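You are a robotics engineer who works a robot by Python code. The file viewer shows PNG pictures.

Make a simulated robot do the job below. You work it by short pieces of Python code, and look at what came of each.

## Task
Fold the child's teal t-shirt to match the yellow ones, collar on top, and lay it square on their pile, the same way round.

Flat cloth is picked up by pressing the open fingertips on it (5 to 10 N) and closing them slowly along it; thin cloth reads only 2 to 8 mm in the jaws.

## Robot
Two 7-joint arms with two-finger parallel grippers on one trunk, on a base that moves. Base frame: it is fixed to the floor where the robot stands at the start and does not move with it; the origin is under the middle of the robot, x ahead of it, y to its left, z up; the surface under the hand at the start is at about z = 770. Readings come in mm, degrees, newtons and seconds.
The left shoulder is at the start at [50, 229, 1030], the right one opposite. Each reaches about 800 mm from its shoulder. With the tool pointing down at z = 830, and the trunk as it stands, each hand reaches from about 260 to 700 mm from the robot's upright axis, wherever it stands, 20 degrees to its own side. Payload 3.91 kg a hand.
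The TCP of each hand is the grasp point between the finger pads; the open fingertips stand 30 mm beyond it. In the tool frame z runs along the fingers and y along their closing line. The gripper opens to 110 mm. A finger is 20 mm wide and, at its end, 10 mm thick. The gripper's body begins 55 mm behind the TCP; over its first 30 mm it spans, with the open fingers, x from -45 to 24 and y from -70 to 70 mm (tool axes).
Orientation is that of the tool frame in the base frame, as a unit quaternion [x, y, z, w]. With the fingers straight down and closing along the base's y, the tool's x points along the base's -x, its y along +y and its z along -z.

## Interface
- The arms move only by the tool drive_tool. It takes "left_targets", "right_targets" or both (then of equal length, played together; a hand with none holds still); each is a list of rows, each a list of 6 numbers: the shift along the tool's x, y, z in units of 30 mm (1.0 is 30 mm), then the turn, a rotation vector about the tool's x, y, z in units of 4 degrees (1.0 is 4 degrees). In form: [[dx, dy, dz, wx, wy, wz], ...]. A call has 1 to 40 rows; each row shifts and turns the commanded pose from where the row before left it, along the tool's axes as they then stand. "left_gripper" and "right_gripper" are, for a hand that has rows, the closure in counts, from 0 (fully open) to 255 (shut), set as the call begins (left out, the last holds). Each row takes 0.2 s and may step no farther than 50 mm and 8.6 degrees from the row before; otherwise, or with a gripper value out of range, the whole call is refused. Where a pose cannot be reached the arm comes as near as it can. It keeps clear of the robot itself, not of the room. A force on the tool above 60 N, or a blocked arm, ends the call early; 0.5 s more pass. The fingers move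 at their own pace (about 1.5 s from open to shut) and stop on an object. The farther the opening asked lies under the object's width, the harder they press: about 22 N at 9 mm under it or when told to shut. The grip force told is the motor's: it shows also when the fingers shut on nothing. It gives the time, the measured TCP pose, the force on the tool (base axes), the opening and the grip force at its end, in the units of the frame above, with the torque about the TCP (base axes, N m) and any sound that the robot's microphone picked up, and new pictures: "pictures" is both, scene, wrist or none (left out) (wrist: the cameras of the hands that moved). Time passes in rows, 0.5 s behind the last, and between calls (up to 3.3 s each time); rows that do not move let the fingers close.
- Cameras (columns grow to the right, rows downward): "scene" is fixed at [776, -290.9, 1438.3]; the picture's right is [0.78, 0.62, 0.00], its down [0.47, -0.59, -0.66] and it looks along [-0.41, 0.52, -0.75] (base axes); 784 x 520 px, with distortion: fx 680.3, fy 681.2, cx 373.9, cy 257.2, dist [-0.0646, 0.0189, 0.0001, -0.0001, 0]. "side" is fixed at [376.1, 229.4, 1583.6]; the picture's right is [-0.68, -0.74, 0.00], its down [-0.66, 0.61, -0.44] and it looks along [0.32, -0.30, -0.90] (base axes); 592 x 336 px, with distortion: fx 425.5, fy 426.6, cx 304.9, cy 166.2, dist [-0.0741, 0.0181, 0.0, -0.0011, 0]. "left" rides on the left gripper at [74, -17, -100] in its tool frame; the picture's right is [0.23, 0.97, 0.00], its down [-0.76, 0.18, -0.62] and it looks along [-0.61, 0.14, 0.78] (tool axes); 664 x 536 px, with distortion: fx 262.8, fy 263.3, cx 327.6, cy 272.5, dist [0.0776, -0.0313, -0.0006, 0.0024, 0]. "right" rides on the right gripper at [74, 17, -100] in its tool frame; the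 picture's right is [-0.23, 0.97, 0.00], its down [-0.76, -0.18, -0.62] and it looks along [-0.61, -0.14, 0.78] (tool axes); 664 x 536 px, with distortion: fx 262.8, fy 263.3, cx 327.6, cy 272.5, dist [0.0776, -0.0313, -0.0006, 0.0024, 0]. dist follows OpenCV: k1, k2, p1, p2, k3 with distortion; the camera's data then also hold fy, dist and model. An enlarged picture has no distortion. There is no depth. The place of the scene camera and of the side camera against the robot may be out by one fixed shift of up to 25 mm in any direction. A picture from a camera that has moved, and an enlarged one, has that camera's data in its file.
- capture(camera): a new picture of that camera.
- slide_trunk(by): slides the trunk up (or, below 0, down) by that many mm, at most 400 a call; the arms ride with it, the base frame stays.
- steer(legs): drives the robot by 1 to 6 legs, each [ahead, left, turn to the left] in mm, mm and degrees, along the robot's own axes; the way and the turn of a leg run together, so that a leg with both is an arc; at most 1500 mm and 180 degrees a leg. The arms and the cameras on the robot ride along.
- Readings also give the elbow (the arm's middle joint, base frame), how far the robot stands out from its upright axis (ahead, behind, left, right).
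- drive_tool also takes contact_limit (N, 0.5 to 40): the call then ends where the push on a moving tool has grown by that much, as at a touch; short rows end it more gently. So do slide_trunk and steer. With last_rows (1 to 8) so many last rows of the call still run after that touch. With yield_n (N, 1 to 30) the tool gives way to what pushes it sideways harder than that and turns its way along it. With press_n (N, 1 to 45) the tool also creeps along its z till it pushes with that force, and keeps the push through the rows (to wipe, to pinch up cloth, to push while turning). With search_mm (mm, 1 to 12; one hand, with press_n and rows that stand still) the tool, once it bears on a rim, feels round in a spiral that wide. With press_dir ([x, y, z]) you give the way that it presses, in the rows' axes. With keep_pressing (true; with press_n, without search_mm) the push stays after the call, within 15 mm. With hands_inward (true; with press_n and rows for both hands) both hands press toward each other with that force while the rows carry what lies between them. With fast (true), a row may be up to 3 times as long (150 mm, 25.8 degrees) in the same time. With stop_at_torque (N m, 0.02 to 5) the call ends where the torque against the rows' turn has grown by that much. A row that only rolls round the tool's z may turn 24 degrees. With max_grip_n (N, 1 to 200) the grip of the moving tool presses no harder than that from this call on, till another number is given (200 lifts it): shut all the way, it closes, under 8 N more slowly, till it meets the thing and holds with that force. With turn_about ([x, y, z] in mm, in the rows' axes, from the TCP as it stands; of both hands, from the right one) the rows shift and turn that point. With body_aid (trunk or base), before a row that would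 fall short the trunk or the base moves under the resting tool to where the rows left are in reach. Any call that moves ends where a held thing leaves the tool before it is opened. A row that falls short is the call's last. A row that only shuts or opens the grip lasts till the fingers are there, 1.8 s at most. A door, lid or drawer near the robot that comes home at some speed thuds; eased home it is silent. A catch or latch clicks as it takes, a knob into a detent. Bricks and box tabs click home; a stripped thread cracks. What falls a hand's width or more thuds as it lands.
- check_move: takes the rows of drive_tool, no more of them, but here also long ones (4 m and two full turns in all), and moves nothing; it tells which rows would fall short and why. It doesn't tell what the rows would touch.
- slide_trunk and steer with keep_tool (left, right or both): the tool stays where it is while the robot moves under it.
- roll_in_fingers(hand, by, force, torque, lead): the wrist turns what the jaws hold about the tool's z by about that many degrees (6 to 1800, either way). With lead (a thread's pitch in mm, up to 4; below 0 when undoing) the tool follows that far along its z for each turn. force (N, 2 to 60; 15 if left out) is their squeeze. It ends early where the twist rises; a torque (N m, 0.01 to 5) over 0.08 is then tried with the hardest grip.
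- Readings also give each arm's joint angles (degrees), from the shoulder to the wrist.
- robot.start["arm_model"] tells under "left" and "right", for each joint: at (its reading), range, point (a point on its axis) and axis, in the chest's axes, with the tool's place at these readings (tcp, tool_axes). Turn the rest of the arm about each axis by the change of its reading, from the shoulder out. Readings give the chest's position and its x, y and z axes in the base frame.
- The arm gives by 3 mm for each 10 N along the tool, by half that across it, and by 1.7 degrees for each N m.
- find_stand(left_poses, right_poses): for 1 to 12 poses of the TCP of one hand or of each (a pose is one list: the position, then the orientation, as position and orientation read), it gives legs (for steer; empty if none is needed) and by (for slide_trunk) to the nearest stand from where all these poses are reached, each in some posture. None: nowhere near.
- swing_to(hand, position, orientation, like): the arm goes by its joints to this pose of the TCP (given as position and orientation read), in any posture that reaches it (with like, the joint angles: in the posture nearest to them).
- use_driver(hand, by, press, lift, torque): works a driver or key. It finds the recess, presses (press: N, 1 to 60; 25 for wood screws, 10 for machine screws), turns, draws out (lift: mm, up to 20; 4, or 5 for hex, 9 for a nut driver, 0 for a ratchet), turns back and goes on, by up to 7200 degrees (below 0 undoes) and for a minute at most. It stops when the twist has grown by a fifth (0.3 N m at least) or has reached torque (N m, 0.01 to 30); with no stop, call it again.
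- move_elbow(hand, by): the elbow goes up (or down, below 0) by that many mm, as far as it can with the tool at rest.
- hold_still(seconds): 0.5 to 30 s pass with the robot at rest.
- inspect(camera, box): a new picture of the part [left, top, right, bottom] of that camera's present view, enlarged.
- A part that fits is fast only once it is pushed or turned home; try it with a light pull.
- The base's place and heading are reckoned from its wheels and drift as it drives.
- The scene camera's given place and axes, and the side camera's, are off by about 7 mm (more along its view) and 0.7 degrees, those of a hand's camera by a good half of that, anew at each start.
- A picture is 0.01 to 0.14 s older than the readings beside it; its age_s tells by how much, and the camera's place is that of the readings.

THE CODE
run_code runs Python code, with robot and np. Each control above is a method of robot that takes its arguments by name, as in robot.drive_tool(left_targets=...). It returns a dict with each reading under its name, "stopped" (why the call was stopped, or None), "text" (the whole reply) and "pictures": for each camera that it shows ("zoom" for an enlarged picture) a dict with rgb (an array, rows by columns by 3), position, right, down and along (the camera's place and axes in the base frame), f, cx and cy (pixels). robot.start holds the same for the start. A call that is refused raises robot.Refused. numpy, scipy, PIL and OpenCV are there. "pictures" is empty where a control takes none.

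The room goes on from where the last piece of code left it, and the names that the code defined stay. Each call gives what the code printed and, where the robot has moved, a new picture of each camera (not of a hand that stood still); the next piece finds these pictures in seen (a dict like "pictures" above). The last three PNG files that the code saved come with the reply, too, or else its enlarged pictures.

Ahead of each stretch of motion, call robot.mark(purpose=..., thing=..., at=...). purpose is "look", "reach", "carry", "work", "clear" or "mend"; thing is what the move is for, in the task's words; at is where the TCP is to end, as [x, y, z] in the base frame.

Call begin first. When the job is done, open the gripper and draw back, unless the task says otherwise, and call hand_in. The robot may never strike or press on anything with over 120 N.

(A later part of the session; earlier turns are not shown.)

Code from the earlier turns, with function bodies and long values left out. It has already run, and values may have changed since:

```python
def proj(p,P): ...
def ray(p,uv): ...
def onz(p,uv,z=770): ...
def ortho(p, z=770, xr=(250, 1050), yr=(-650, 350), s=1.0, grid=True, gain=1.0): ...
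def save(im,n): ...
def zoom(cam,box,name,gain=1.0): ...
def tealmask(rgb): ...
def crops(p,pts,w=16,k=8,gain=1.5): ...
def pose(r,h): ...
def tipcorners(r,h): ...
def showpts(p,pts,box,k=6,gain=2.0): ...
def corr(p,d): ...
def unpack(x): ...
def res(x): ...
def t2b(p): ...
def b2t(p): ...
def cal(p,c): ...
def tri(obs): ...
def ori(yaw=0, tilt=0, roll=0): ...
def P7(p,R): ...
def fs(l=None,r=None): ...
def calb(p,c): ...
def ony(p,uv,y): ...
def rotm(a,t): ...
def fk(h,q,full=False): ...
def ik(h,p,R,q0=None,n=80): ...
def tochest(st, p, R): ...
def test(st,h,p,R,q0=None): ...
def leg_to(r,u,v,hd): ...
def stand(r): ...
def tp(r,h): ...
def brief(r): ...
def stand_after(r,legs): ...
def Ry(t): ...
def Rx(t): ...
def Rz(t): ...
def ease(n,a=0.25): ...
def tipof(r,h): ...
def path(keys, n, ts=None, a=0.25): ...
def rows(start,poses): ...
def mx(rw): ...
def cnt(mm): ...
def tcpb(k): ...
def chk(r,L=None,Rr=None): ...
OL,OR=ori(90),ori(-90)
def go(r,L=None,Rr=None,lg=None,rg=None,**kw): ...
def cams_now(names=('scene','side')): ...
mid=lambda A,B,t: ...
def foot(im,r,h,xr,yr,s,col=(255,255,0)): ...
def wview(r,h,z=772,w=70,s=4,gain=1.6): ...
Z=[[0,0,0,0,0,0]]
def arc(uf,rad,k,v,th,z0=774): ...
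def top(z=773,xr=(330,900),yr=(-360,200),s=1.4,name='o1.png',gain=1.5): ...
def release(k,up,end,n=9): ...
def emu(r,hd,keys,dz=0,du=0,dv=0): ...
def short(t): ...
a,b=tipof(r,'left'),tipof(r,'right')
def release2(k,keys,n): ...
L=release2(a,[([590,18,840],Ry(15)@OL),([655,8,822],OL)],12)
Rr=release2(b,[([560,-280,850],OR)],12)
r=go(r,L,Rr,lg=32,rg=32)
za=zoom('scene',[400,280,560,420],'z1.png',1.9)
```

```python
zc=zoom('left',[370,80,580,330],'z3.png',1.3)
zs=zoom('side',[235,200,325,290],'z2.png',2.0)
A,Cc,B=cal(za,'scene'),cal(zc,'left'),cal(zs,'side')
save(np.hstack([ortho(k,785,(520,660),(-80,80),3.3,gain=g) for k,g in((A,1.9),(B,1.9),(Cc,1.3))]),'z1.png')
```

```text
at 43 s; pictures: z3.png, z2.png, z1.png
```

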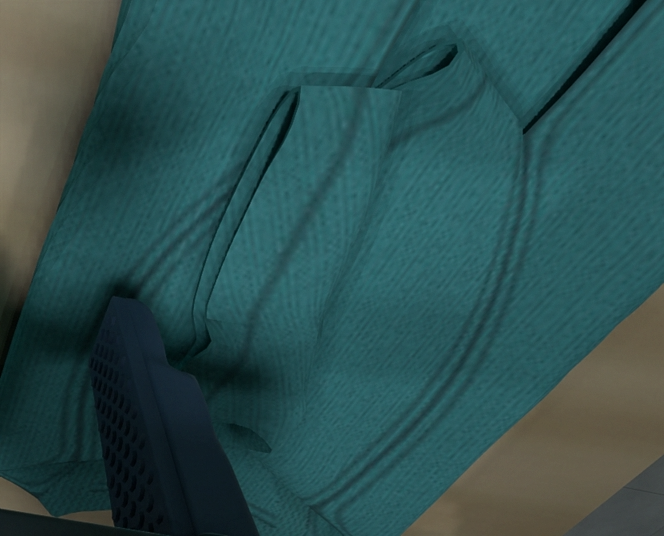

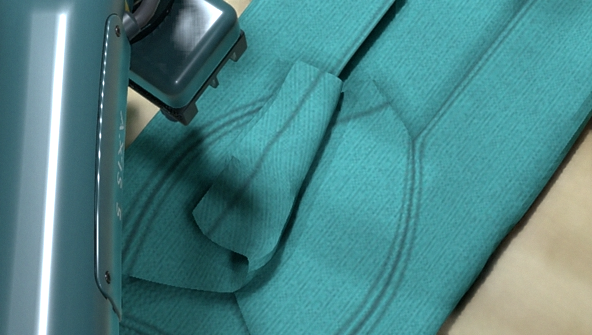

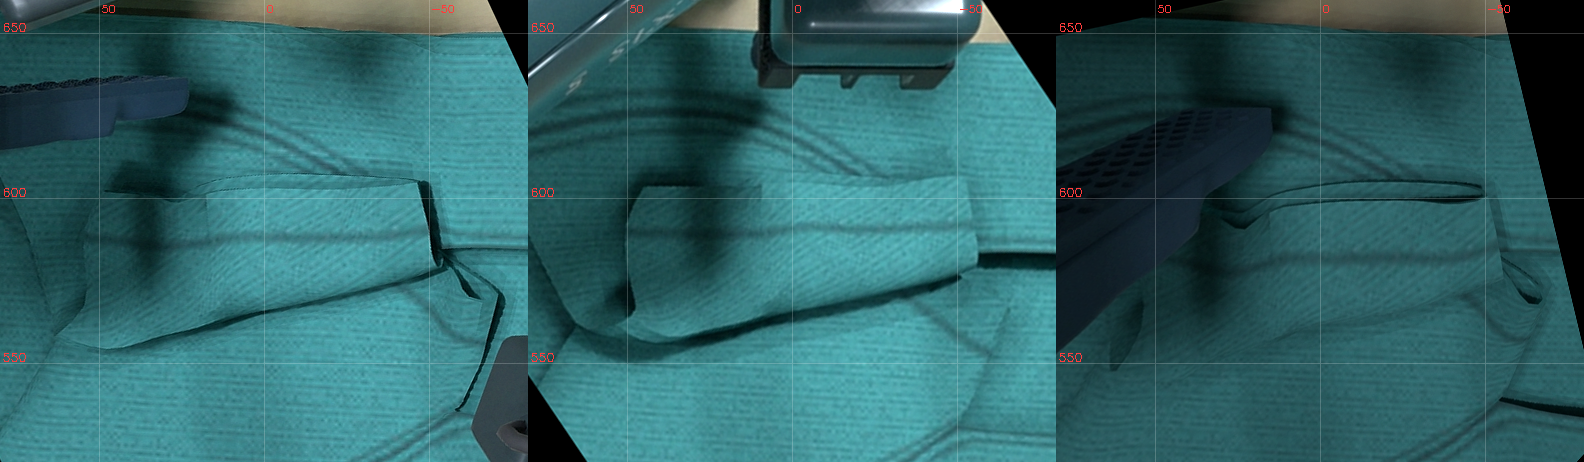

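```python
a,b=tipof(r,'left'),tipof(r,'right')
L=path([a,([649,4,795],OL),([636,2,787.5],OL),([600,3,789],OL),([535,6,789],OL),([530,25,815],ori(100)),([600,70,850],ori(150))],24,ts=[0,.1,.17,.32,.56,.7,1],a=.15)
Rr=path([b,([480,-110,860],ori(-35))],24,a=.3)
print(mx(rows(a,L)),mx(rows(b,Rr)),chk(r,L,Rr))
robot.mark(purpose='work',thing="teal t-shirt: smooth the far cuff flat on the way to the shoulders",at=tcpb(L[-1]))
r=go(r,L,Rr)
c=top(z=780,xr=(400,750),yr=(-360,200),s=1.4)
```

```text
(np.float64(17.6), np.float64(8.2)) (np.float64(11.2), np.float64(3.3)) every row is in reach
t 48.4 stopped None stand (np.float64(104.6), np.float64(-92.8), -1.9, 1031.7)
left tcp [600.5  70.2 880.2] tip [600.3  70.2 850.2] z [-0.01 -0.   -1.  ] y [-0.5  -0.86  0.  ] F [1.0, 0.5, -0.6] open 32.2 grip 0.1 q [ 105.   40. -104.   95.  -78.   85.   26.]
right tcp [ 479.9 -111.3  889.6] tip [ 479.8 -111.4  859.6] z [-0. -0. -1.] y [ 0.58  0.82 -0.  ] F [-0.1, -0.4, -0.5] open 31.8 grip 0.0 q [100.  17. -92. 106. -80.  88. -58.]
at 48 s; pictures: scene, right, left, side, o1.png
```

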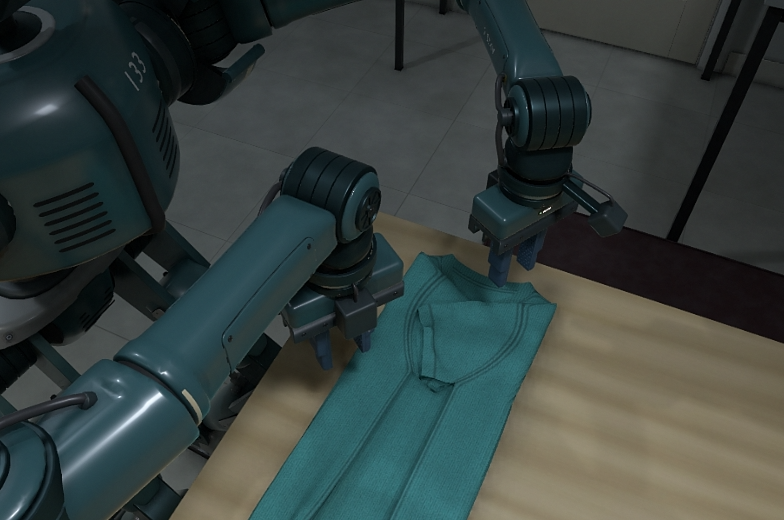

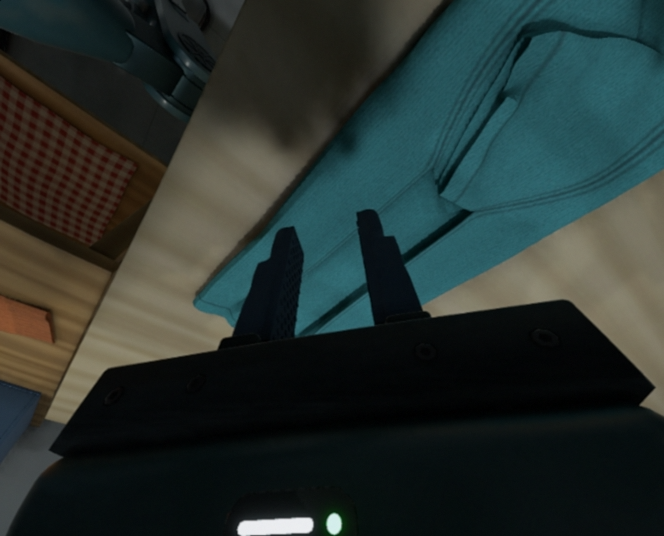

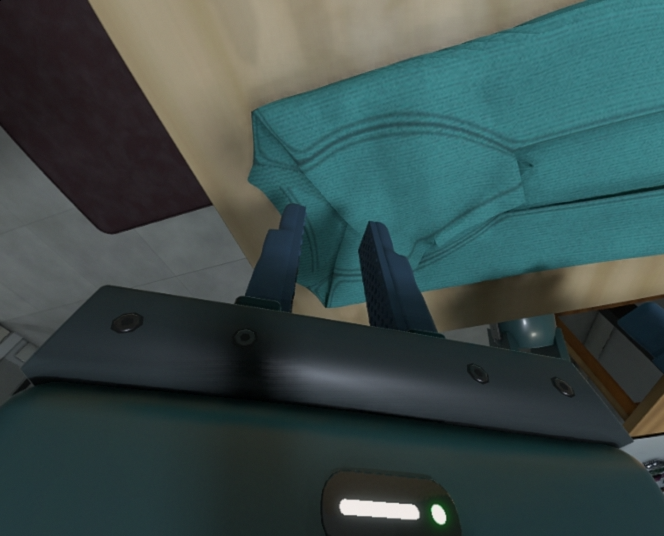

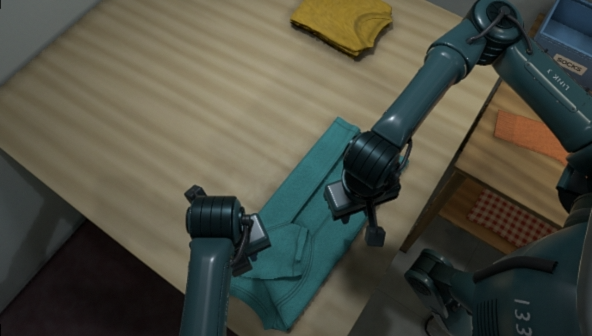

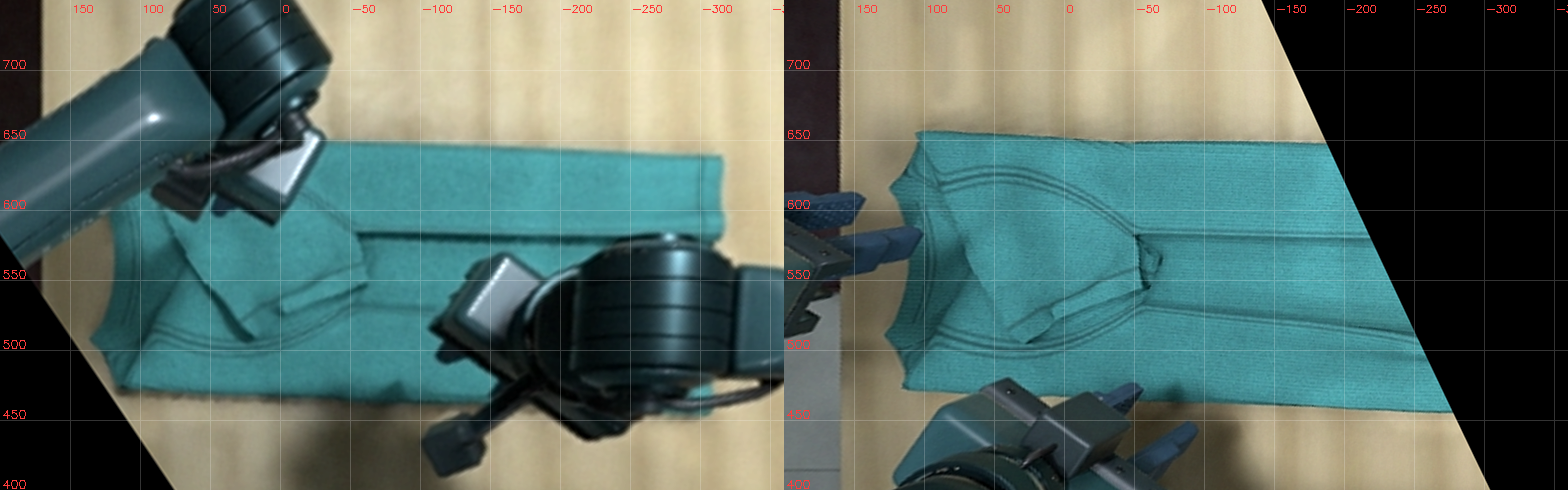

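```python
A=cal(zoom('scene',[395,235,575,355],'z1.png',1.9),'scene'); Cc=cal(zoom('left',[220,85,440,320],'z2.png',1.3),'left'); B=cal(zoom('side',[200,240,320,336],'z3.png',2),'side')
save(np.hstack([ortho(k,777,(450,680),(30,160),4,gain=g) for k,g in((A,2.1),(Cc,1.4),(B,2.1))]),'z1.png')
def plan_q(r,h,poses):
    st=stand(r); q=np.array(r[h+'_joint angles']); out=[]
    for p,R in poses:
        q,e=ik(h,*tochest(st,np.array(p)-30*R[:,2],R),q); out.append((q.copy(),e))
    return out
def segd(a,b,c,d):
    t=np.linspace(0,1,25)[:,None]; P=a+(b-a)*t; Q=c+(d-c)*t
    return np.linalg.norm(P[:,None]-Q[None],axis=2).min()
def armgap(ql,qr):
    pl,_,Pl,_=fk('left',ql,True); pr,_,Pr,_=fk('right',qr,True)
    return round(min(segd(a,b,c,d) for a,b in((Pl[3],Pl[5]),(Pl[5],pl)) for c,d in((Pr[3],Pr[5]),(Pr[5],pr))))
FL=ori(178); FR=ori(-2,6)
def FLt(t,o=0): return Rx(t)@Ry(o)@ori(178)
def FRt(t,o=6): return Rx(t)@Ry(o)@ori(-2)
Lk=[([642,84,790],FL),([642,84,776],FL),([642,80,940],FLt(0)),([638,-20,900],FLt(10)),([634,-150,795],FLt(20))]
Rk=[([484,92,790],FR),([484,92,776],FR),([484,86,940],FRt(0,10)),([480,-14,900],FRt(10,15)),([476,-144,795],FRt(20,18))]
print(short(chk(r,Lk,Rk)))
for (a_,ea),(b_,eb) in zip(plan_q(r,'left',Lk),plan_q(r,'right',Rk)): print(a_.round(),round(ea,1),b_.round(),round(eb,1),armgap(a_,b_))
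```

```text
every row is in reach
[  99.   35. -108.   83.  -81.   79.   46.] 0.0 [ 93. -21. -98.  70. -90.  83. -89.] 0.2 123
[  98.   35. -108.   83.  -82.   77.   46.] 0.2 [ 92. -21. -99.  70. -91.  82. -89.] 0.3 123
[ 112.   33. -102.   78.  -72.   95.   43.] 0.1 [109. -19. -85.  70. -83.  95. -90.] 0.1 124
[ 109.   14. -105.   71.  -75.   95.   54.] 0.1 [103.   7. -87. 107. -93.  83. -77.] 0.0 161
[  94.  -20. -113.   35.  -79.   96.   52.] 0.1 [  90.   40.  -99.  132. -116.   65.  -78.] 0.0 164
at 48 s; pictures: scene, side, z2.png, z3.png, z1.png
```

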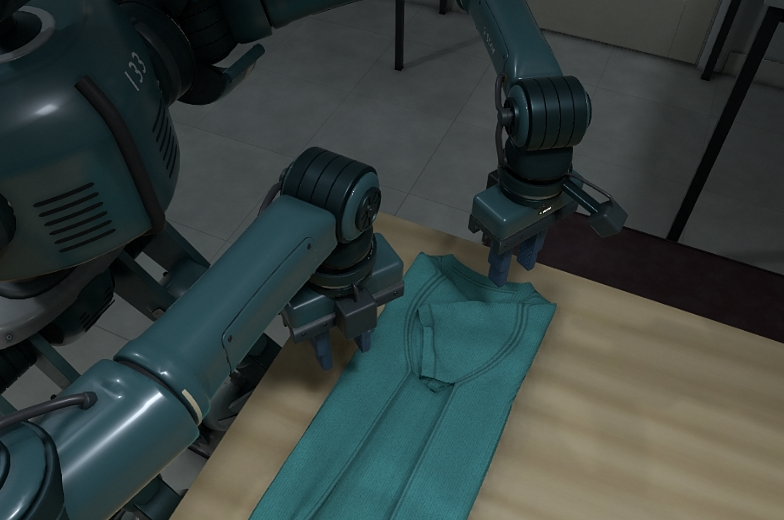

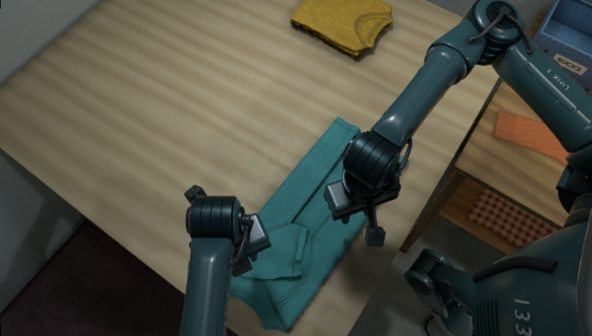

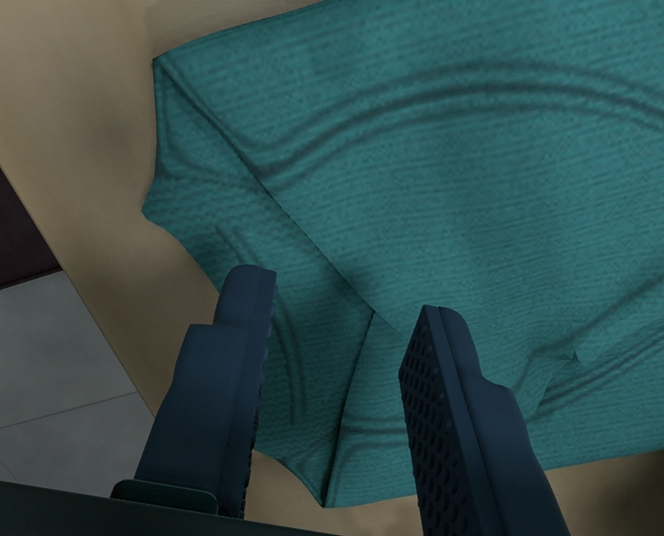

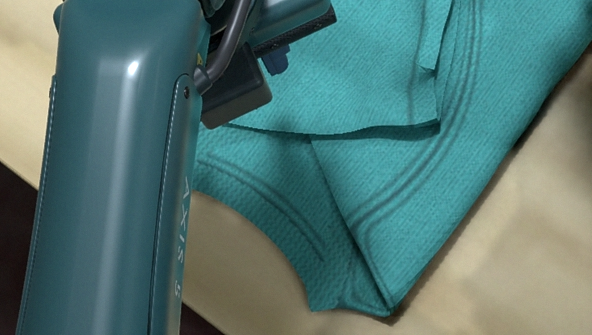

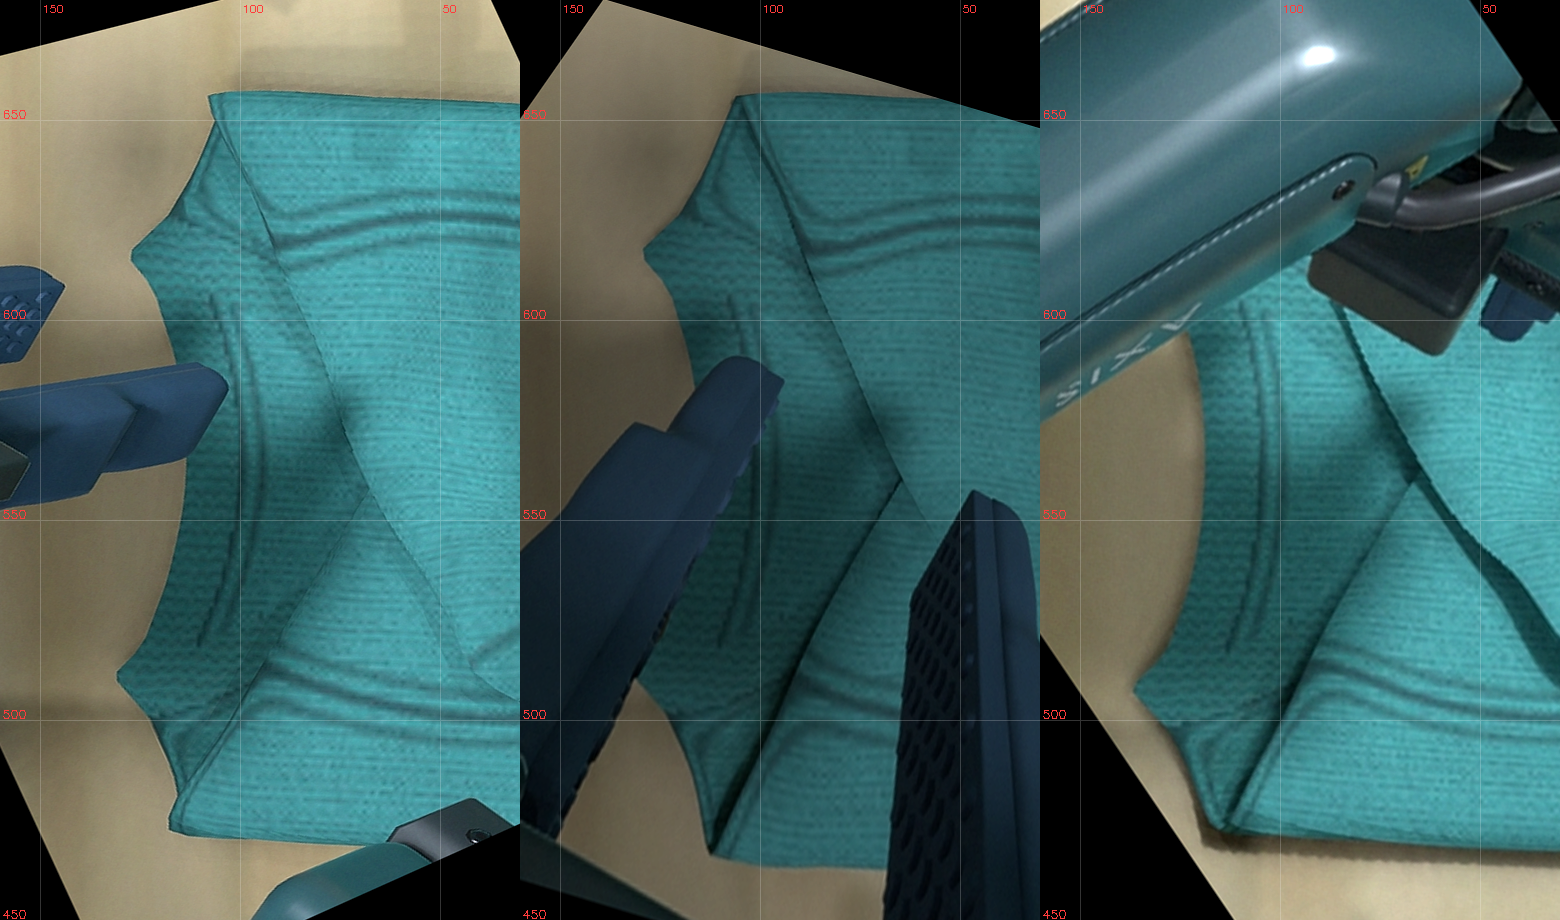

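```python
a,b=tipof(r,'left'),tipof(r,'right')
FL=FLt(0,0); FR=FRt(0,10)
L=path([a,([636,76,820],ori(172)),([641,77,792],FL)],11,a=.3)
Rr=path([b,([482,30,845],FRt(0,8)),([488,82,812],FR),([488,85,792],FR)],11,a=.3)
print(mx(rows(a,L)),mx(rows(b,Rr)),chk(r,L,Rr))
print([armgap(p[0],q[0]) for p,q in zip(plan_q(r,'left',L),plan_q(r,'right',Rr))])
robot.mark(purpose='reach',thing="teal t-shirt, both shoulders",at=tcpb(([488,85,777],FR)))
r=go(r,L,Rr,lg=35,rg=35)
save(np.hstack([wview(r,'left',779),wview(r,'right',779,gain=2.2)]),'o2.png')
```

```text
(np.float64(10.4), np.float64(4.6)) (np.float64(32.2), np.float64(7.0)) every row is in reach
[215, 207, 196, 184, 174, 168, 154, 137, 132, 132, 132]
t 50.9 stopped None stand (np.float64(104.6), np.float64(-92.8), -1.9, 1031.7)
left tcp [639.4  77.4 822.3] tip [639.4  77.4 792.3] z [ 0.  0. -1.] y [-0.03 -1.   -0.  ] F [0.3, -0.1, 1.1] open 35.4 grip 0.1 q [  99.   36. -107.   85.  -82.   79.   48.]
right tcp [482.6  84.4 822.5] tip [487.7  84.5 792.9] z [ 0.17  0.   -0.99] y [0.03 1.   0.01] F [-0.5, -0.2, -1.1] open 34.8 grip 0.1 q [ 95. -20. -98.  75. -93.  82. -85.]
at 51 s; pictures: scene, right, left, side, o2.png
```

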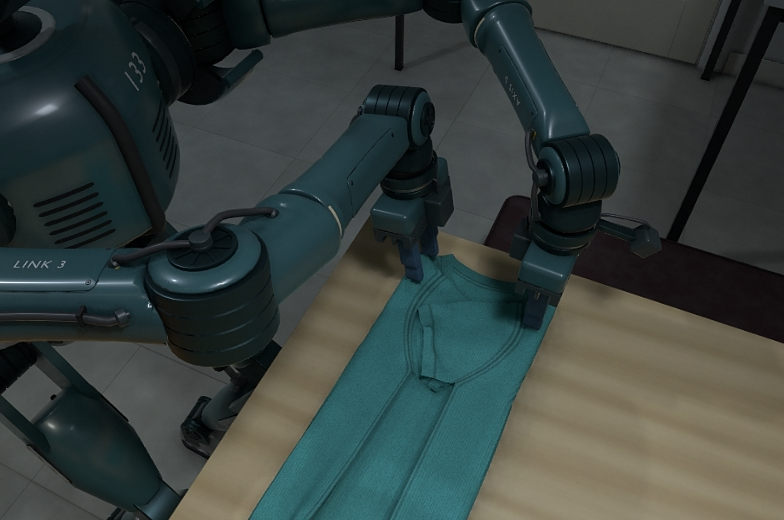

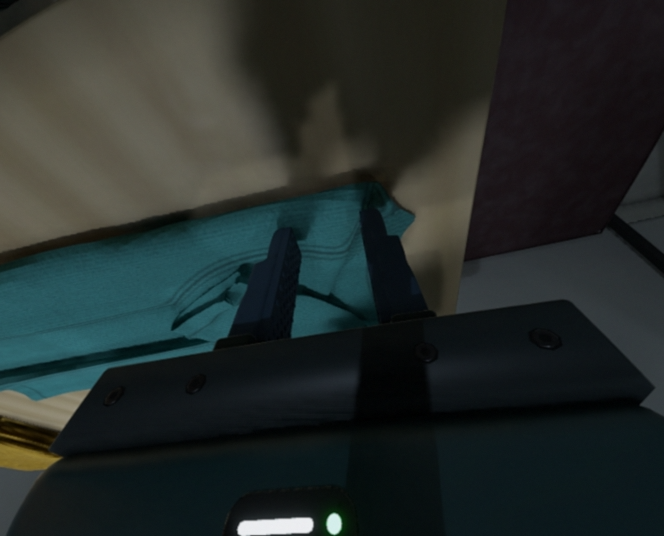

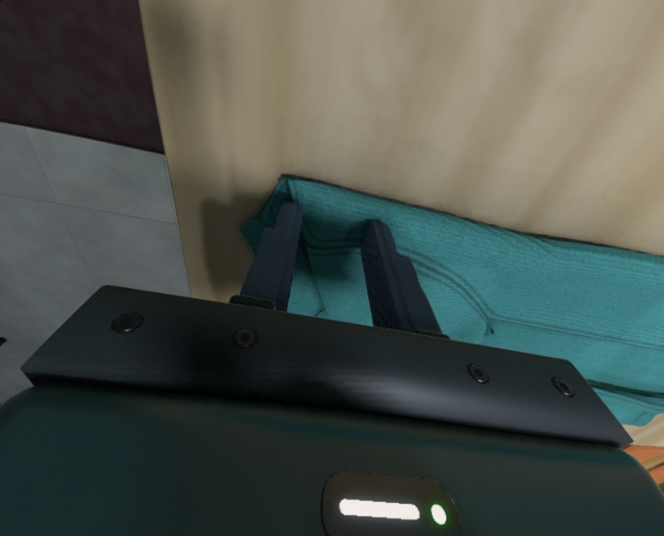

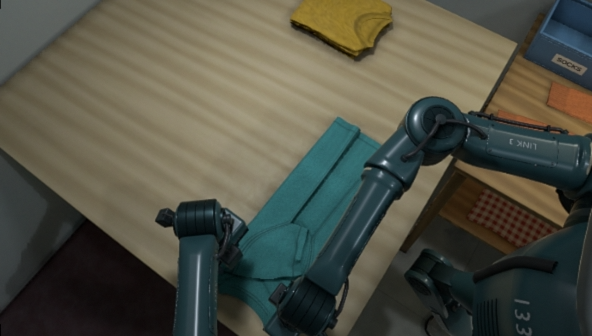

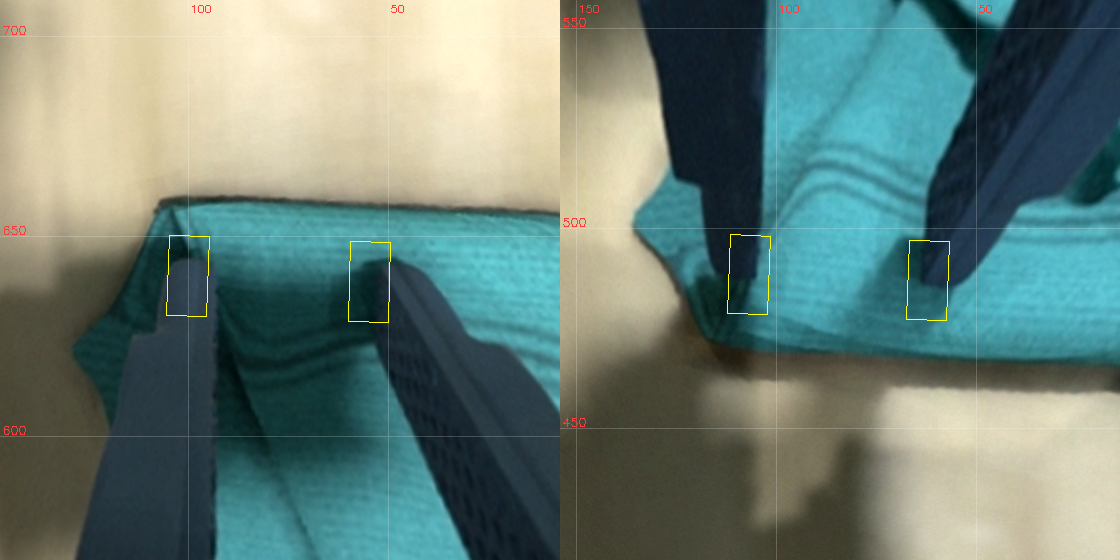

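```python
L=[([642,77,785],FL),([642.5,77,780],FL)]+[([642.5,77,780],FL)]*4
Rr=[([487,84.5,786],FR),([486.5,84.5,781],FR)]+[([486.5,84.5,781],FR)]*4
r=go(r,L,Rr,press_n=8); print(r['left_mean force'],r['right_mean force'])
if min(r['left_mean force'][2],r['right_mean force'][2])>4:
    r=robot.drive_tool(left_targets=Z*6,right_targets=Z*6,left_gripper=255,right_gripper=255,press_n=8,max_grip_n=22); brief(r)
c=top(z=778,xr=(400,750),yr=(-360,200),s=1.4)
za=zoom('left',[230,130,430,300],'z1.png',1.6); zb=zoom('right',[240,140,440,310],'z2.png',2.6)
```

```text
t 52.3 stopped None stand (np.float64(104.6), np.float64(-92.8), -1.9, 1032.6)
left tcp [641.9  75.4 805.9] tip [642.   75.4 775.9] z [ 0. -0. -1.] y [-0.03 -1.    0.  ] F [-1.7, 0.9, 7.8] open 35.2 grip 0.0 q [  97.   35. -107.   83.  -83.   77.   47.]
right tcp [483.1  85.8 805.5] tip [488.5  85.7 776. ] z [ 0.18 -0.   -0.98] y [0.04 1.   0.  ] F [0.6, -0.9, 7.7] open 34.8 grip 0.1 q [  93.  -20. -100.   74.  -94.   80.  -85.]
[-0.69, 0.67, 6.47] [0.38, -0.21, 7.65]
t 58.5 stopped None stand (np.float64(104.6), np.float64(-92.8), -1.9, 1032.5)
left tcp [641.5  75.8 803.2] tip [641.8  75.7 773.2] z [ 0.01 -0.   -1.  ] y [-0.03 -1.    0.  ] F [0.6, 0.3, 9.3] open 2.6 grip 9.3 q [  97.   35. -107.   84.  -83.   77.   47.]
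right tcp [482.4  84.6 805.3] tip [487.8  84.5 775.8] z [ 0.18 -0.   -0.98] y [0.04 1.   0.  ] F [-0.1, -0.3, 8.5] open 4.0 grip 21.6 q [  93.  -20. -100.   74.  -94.   80.  -85.]
at 59 s; pictures: scene, right, left, side, o1.png, z1.png, z2.png
```

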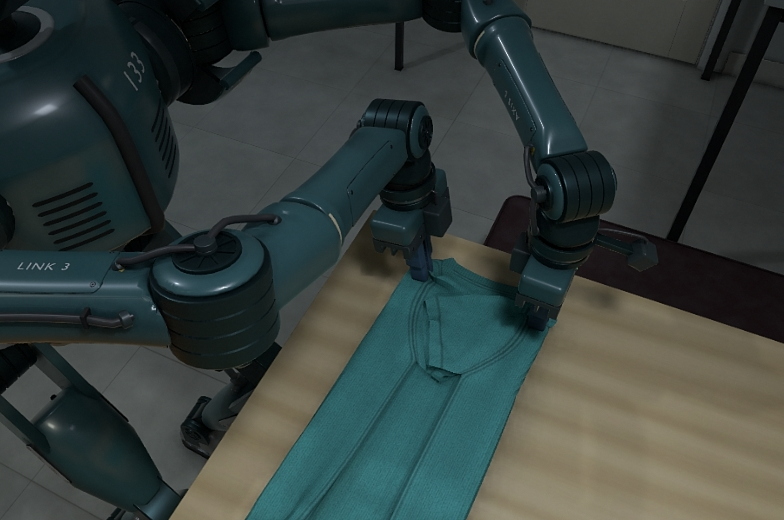

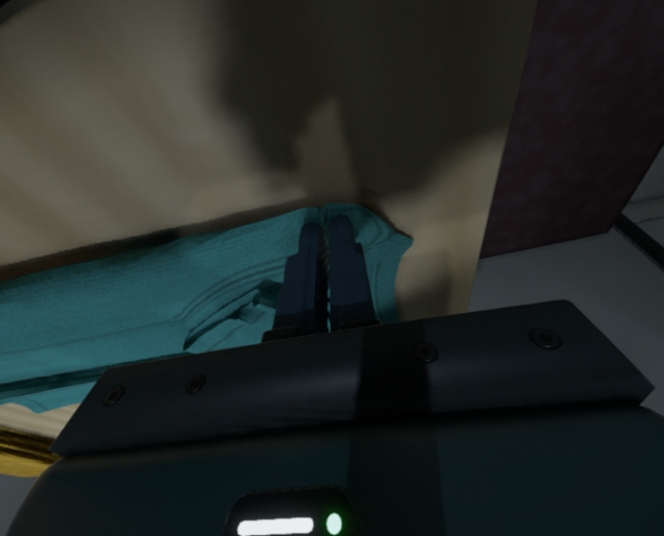

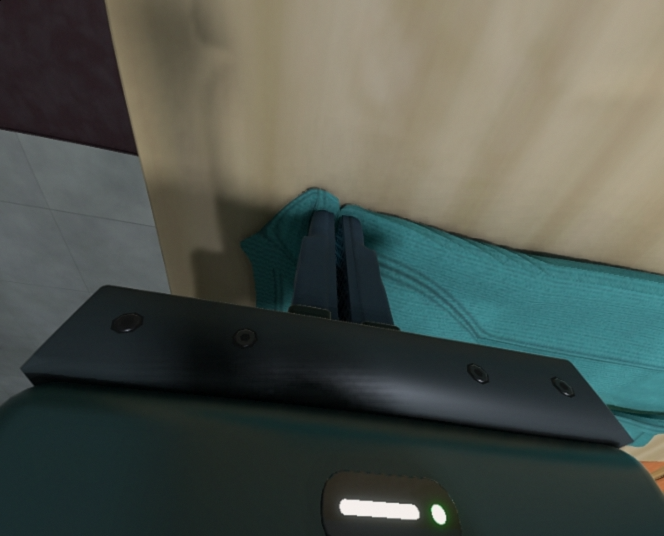

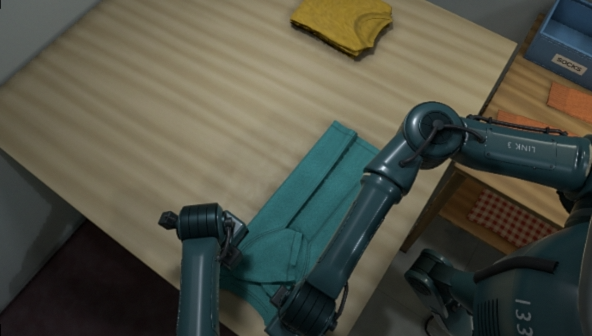

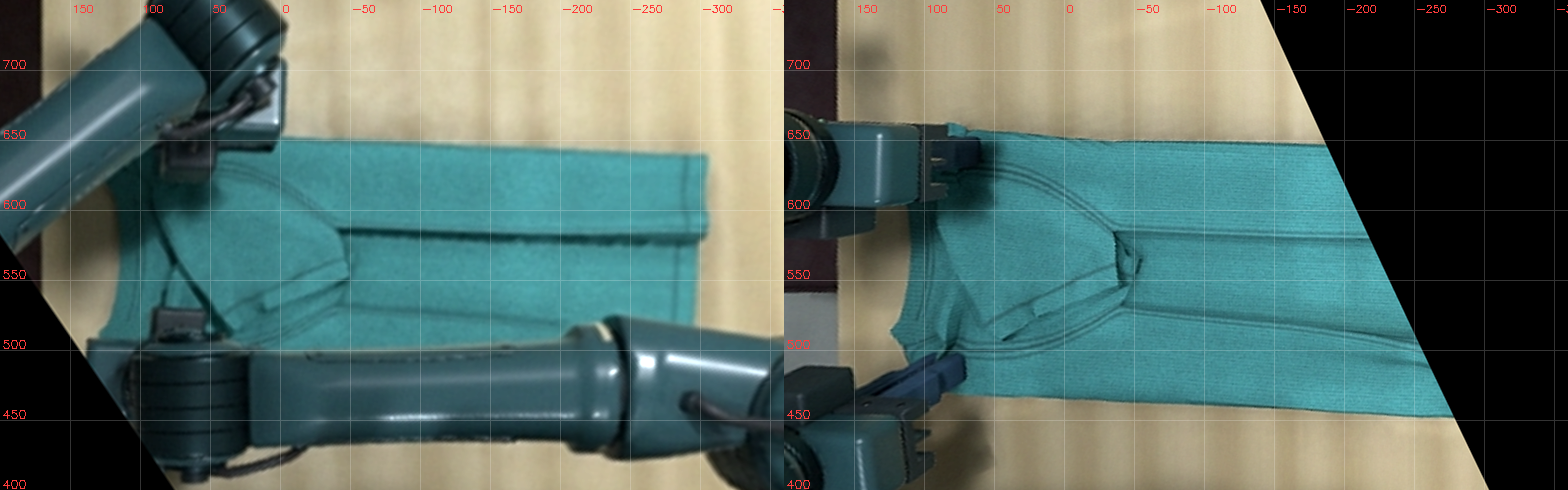

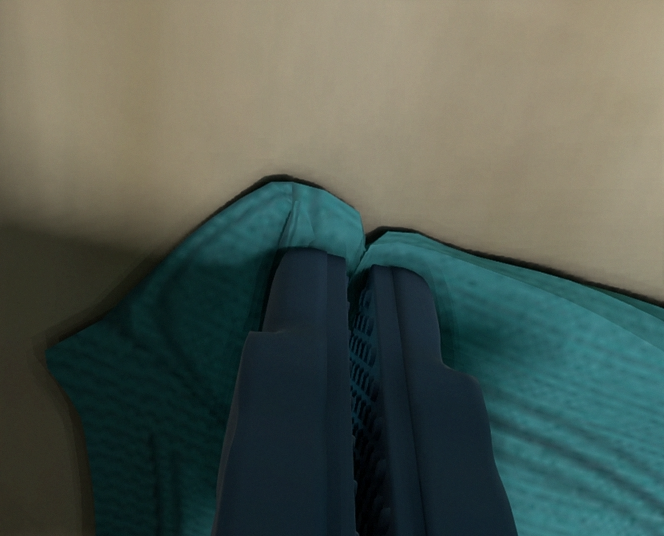

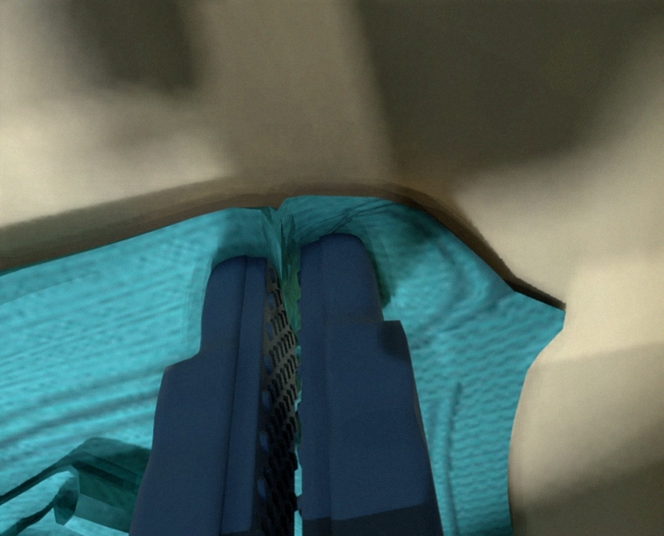

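```python
a,b=tipof(r,'left'),tipof(r,'right')
L=path([a,([642,76,855],FL)],7,a=.3); Rr=path([b,([487.5,84,856],FR)],7,a=.3)
print(short(chk(r,L,Rr)))
robot.mark(purpose='work',thing="teal t-shirt: fold the collar end over onto the hem",at=tcpb(([480,-140,795],FRt(20,18))))
r=go(r,L,Rr,lg=0,rg=0,max_grip_n=200)
za=zoom('scene',[340,170,620,400],'z1.png',2.0)
```

```text
every row is in reach
t 60.4 stopped None stand (np.float64(104.6), np.float64(-92.8), -1.9, 1031.3)
left tcp [642.1  76.8 881.2] tip [641.8  76.9 851.2] z [-0.01  0.   -1.  ] y [-0.03 -1.   -0.  ] F [-1.1, 0.5, -0.7] open 2.5 grip 8.5 q [ 104.   35. -103.   83.  -78.   87.   46.]
right tcp [482.6  84.8 881.4] tip [487.7  84.9 851.8] z [ 0.17  0.   -0.99] y [0.04 1.   0.01] F [0.2, 0.0, -0.7] open 3.7 grip 21.8 q [100. -19. -93.  74. -89.  87. -87.]
at 60 s; pictures: scene, right, left, side, z1.png
```

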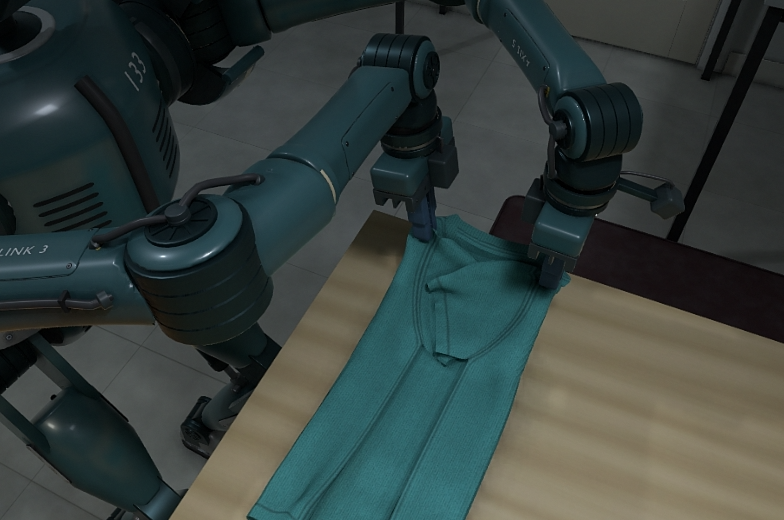

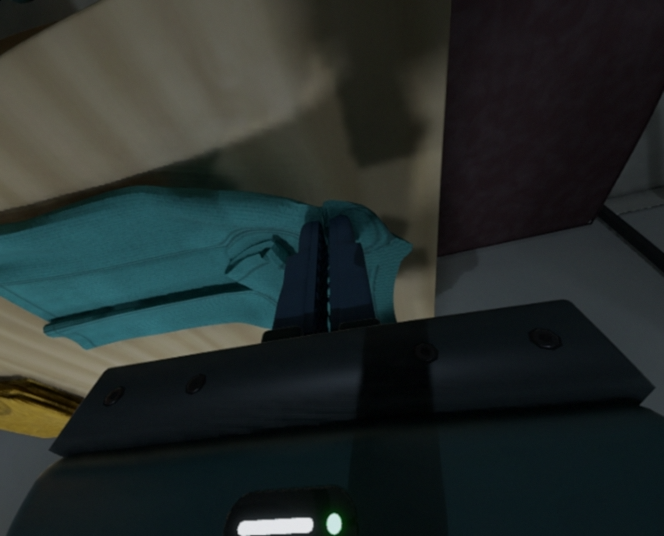

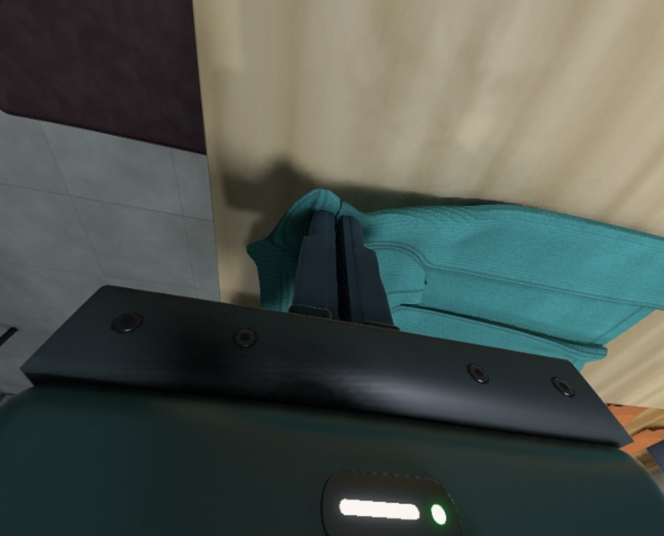

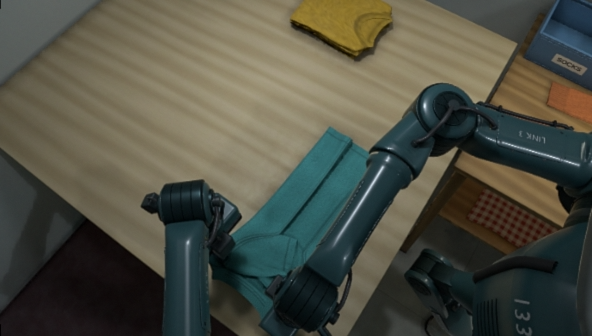

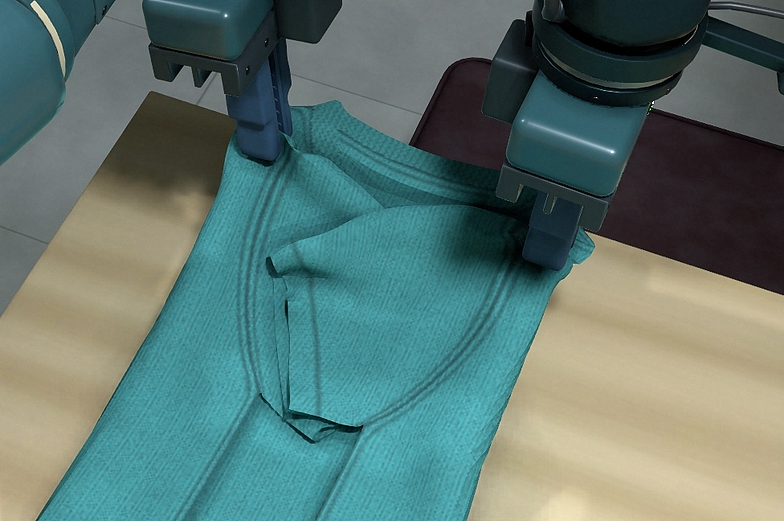

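```python
a,b=tipof(r,'left'),tipof(r,'right')
ks=[(76,925,0),(20,915,8),(-50,872,18),(-115,815,27)]
Lk=[a]+[([642+(v-76)*.037,v,z],FLt(t,t*.3)) for v,z,t in ks]
Rk=[b]+[([487.5+(v-76)*.037,v+7,z],FRt(t,10+t*.38)) for v,z,t in ks]
d=np.r_[0,np.cumsum(np.linalg.norm(np.diff([k[0] for k in Lk],axis=0),axis=1))]; ts=d/d[-1]
L=path(Lk,18,ts,a=.2); Rr=path(Rk,18,ts,a=.2)
ext=[([633,-150,800],FLt(28,10))],[([479,-143,800],FRt(28,21))]
print(mx(rows(a,L)),mx(rows(b,Rr)),short(chk(r,L+ext[0],Rr+ext[1])))
ql,qr=plan_q(r,'left',L+ext[0]),plan_q(r,'right',Rr+ext[1])
print([armgap(p[0],q[0]) for p,q in zip(ql,qr)]); print(ql[-1],qr[-1])
```

```text
(np.float64(27.2), np.float64(3.1)) (np.float64(27.1), np.float64(3.1)) every row is in reach
[128, 128, 126, 125, 124, 128, 136, 143, 148, 152, 156, 158, 160, 160, 160, 160, 160, 160, 153]
(array([  96.26143476,  -20.60933083, -114.5056383 ,   43.68019709,
        -87.97744956,   96.49114322,   58.90833798]), np.float64(0.041735638179400486)) (array([  86.23473567,   45.21487852,  -97.77881029,  134.83923254,
       -123.2765454 ,   58.31987409,  -76.38583839]), np.float64(0.09010851936076747))
at 60 s; pictures: scene, side
```

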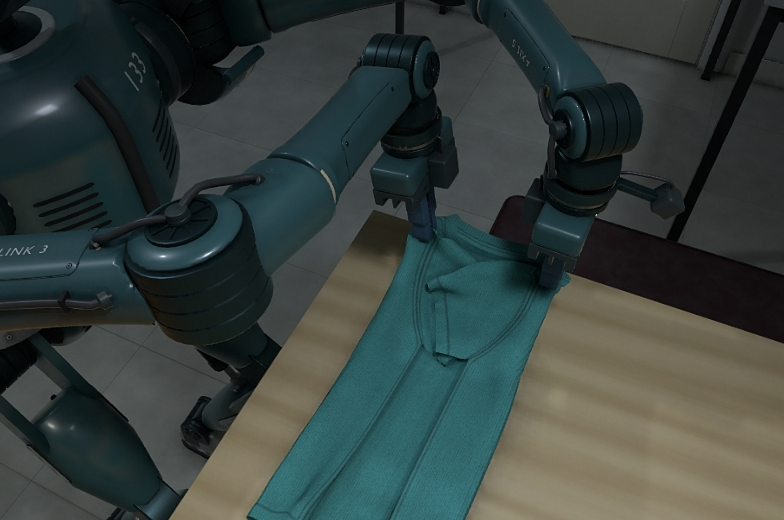

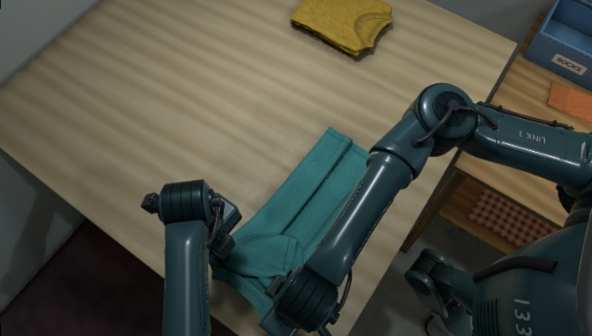

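```python
ks=[(76,934,0),(22,922,8),(-45,876,18),(-105,818,27)]
Lk=[a]+[([642+(v-76)*.037,v,z],FLt(t,t*.3)) for v,z,t in ks]
Rk=[b]+[([487.5+(v-76)*.037,v+7,z],FRt(t,10+t*.38)) for v,z,t in ks]
d=np.r_[0,np.cumsum(np.linalg.norm(np.diff([k[0] for k in Lk],axis=0),axis=1))]; ts=d/d[-1]
L=path(Lk,18,ts,a=.2); Rr=path(Rk,18,ts,a=.2)
r=go(r,L,Rr)
c=top(z=778,xr=(400,750),yr=(-360,200),s=1.4)
```

```text
t 64.4 stopped None stand (np.float64(104.6), np.float64(-92.8), -1.9, 1031.3)
left tcp [ 631.4 -118.2  844.2] tip [ 635.7 -104.7  817.7] z [ 0.14  0.45 -0.88] y [-0.03 -0.89 -0.46] F [0.0, -0.3, -0.1] open 2.5 grip 8.8 q [ 100.  -10. -113.   58.  -86.   97.   62.]
right tcp [ 471.9 -110.8  843.8] tip [482.2 -98.1 818.6] z [ 0.34  0.42 -0.84] y [0.03 0.89 0.46] F [0.0, -0.1, 0.5] open 3.6 grip 22.2 q [  88.   34.  -94.  130. -119.   64.  -72.]
at 64 s; pictures: scene, right, left, side, o1.png
```

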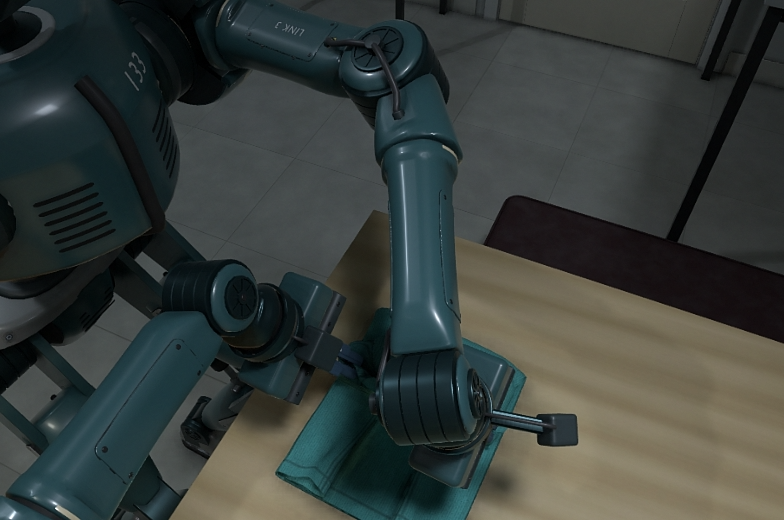

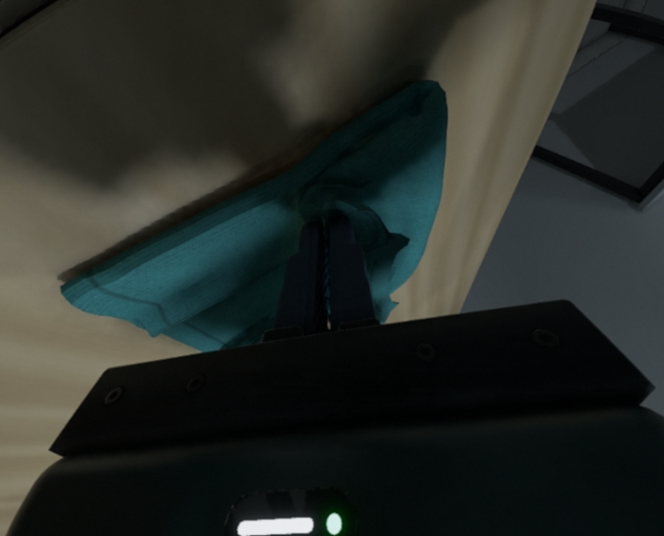

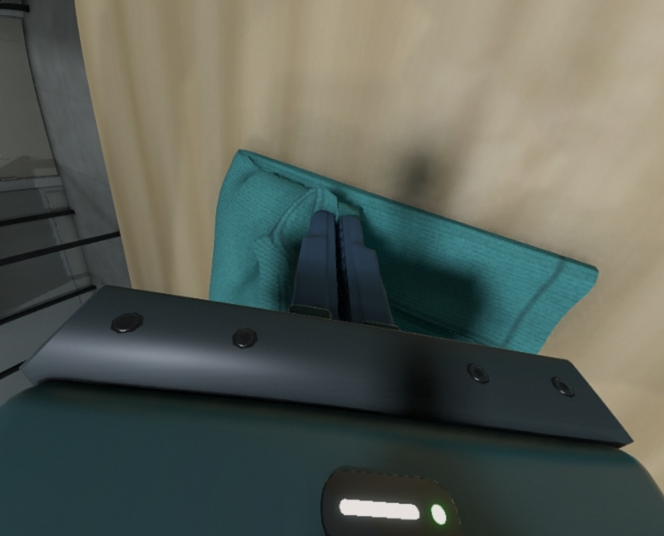

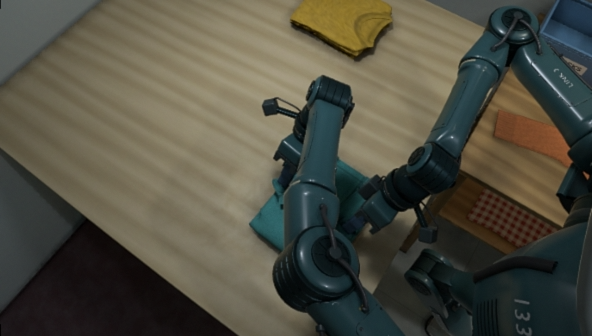

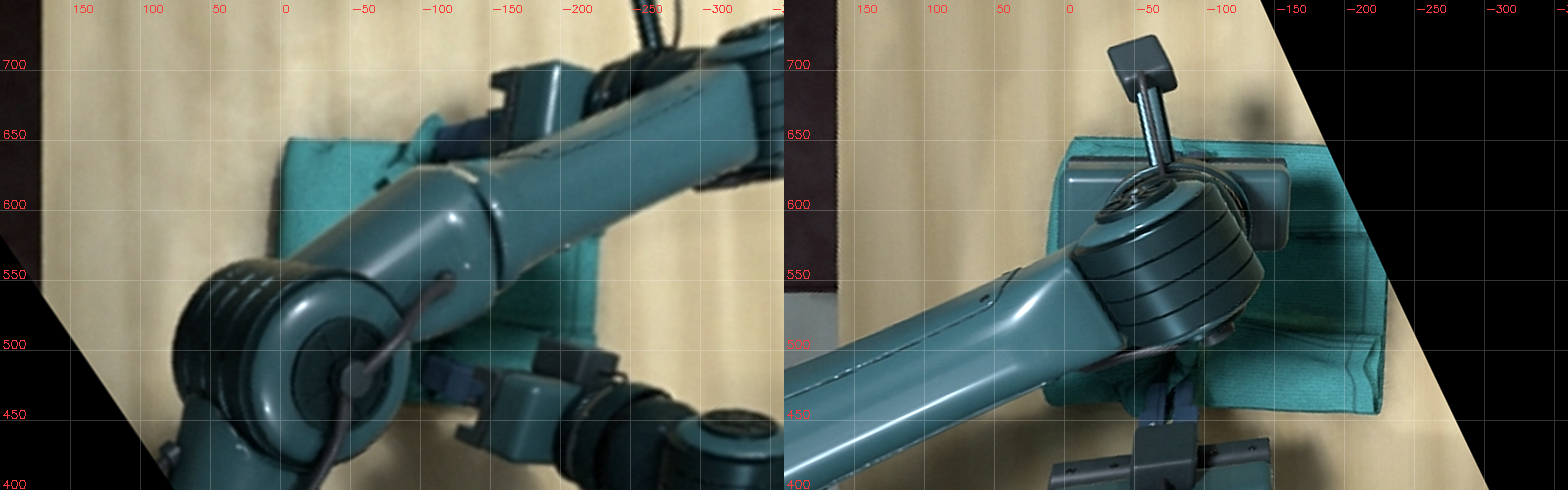

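```python
W={k:cal(robot.capture(camera=k)['pictures'][k],k) for k in('left','right')}
save(np.hstack([ortho(W['left'],778,(420,700),(-270,50),2.4,gain=1.4),ortho(W['right'],778,(420,700),(-270,50),2.4,gain=2.8)]),'z1.png')
za=zoom('left',[200,130,420,330],'z2.png',1.6); zb=zoom('right',[250,70,470,340],'z3.png',3)
print('left cam fold/hem corner',onz(W['left'],[[240,150]],780).round(),onz(W['left'],[[598,269]],776).round())
print('right cam',onz(W['right'],[[440,85]],780).round(),onz(W['right'],[[61,289]],776).round())
```

```text
left cam fold/hem corner [[653.  -9. 780.]] [[ 647. -233.  776.]]
right cam [[471.  14. 780.]] [[ 456. -224.  776.]]
at 64 s; pictures: z1.png, z2.png, z3.png
```

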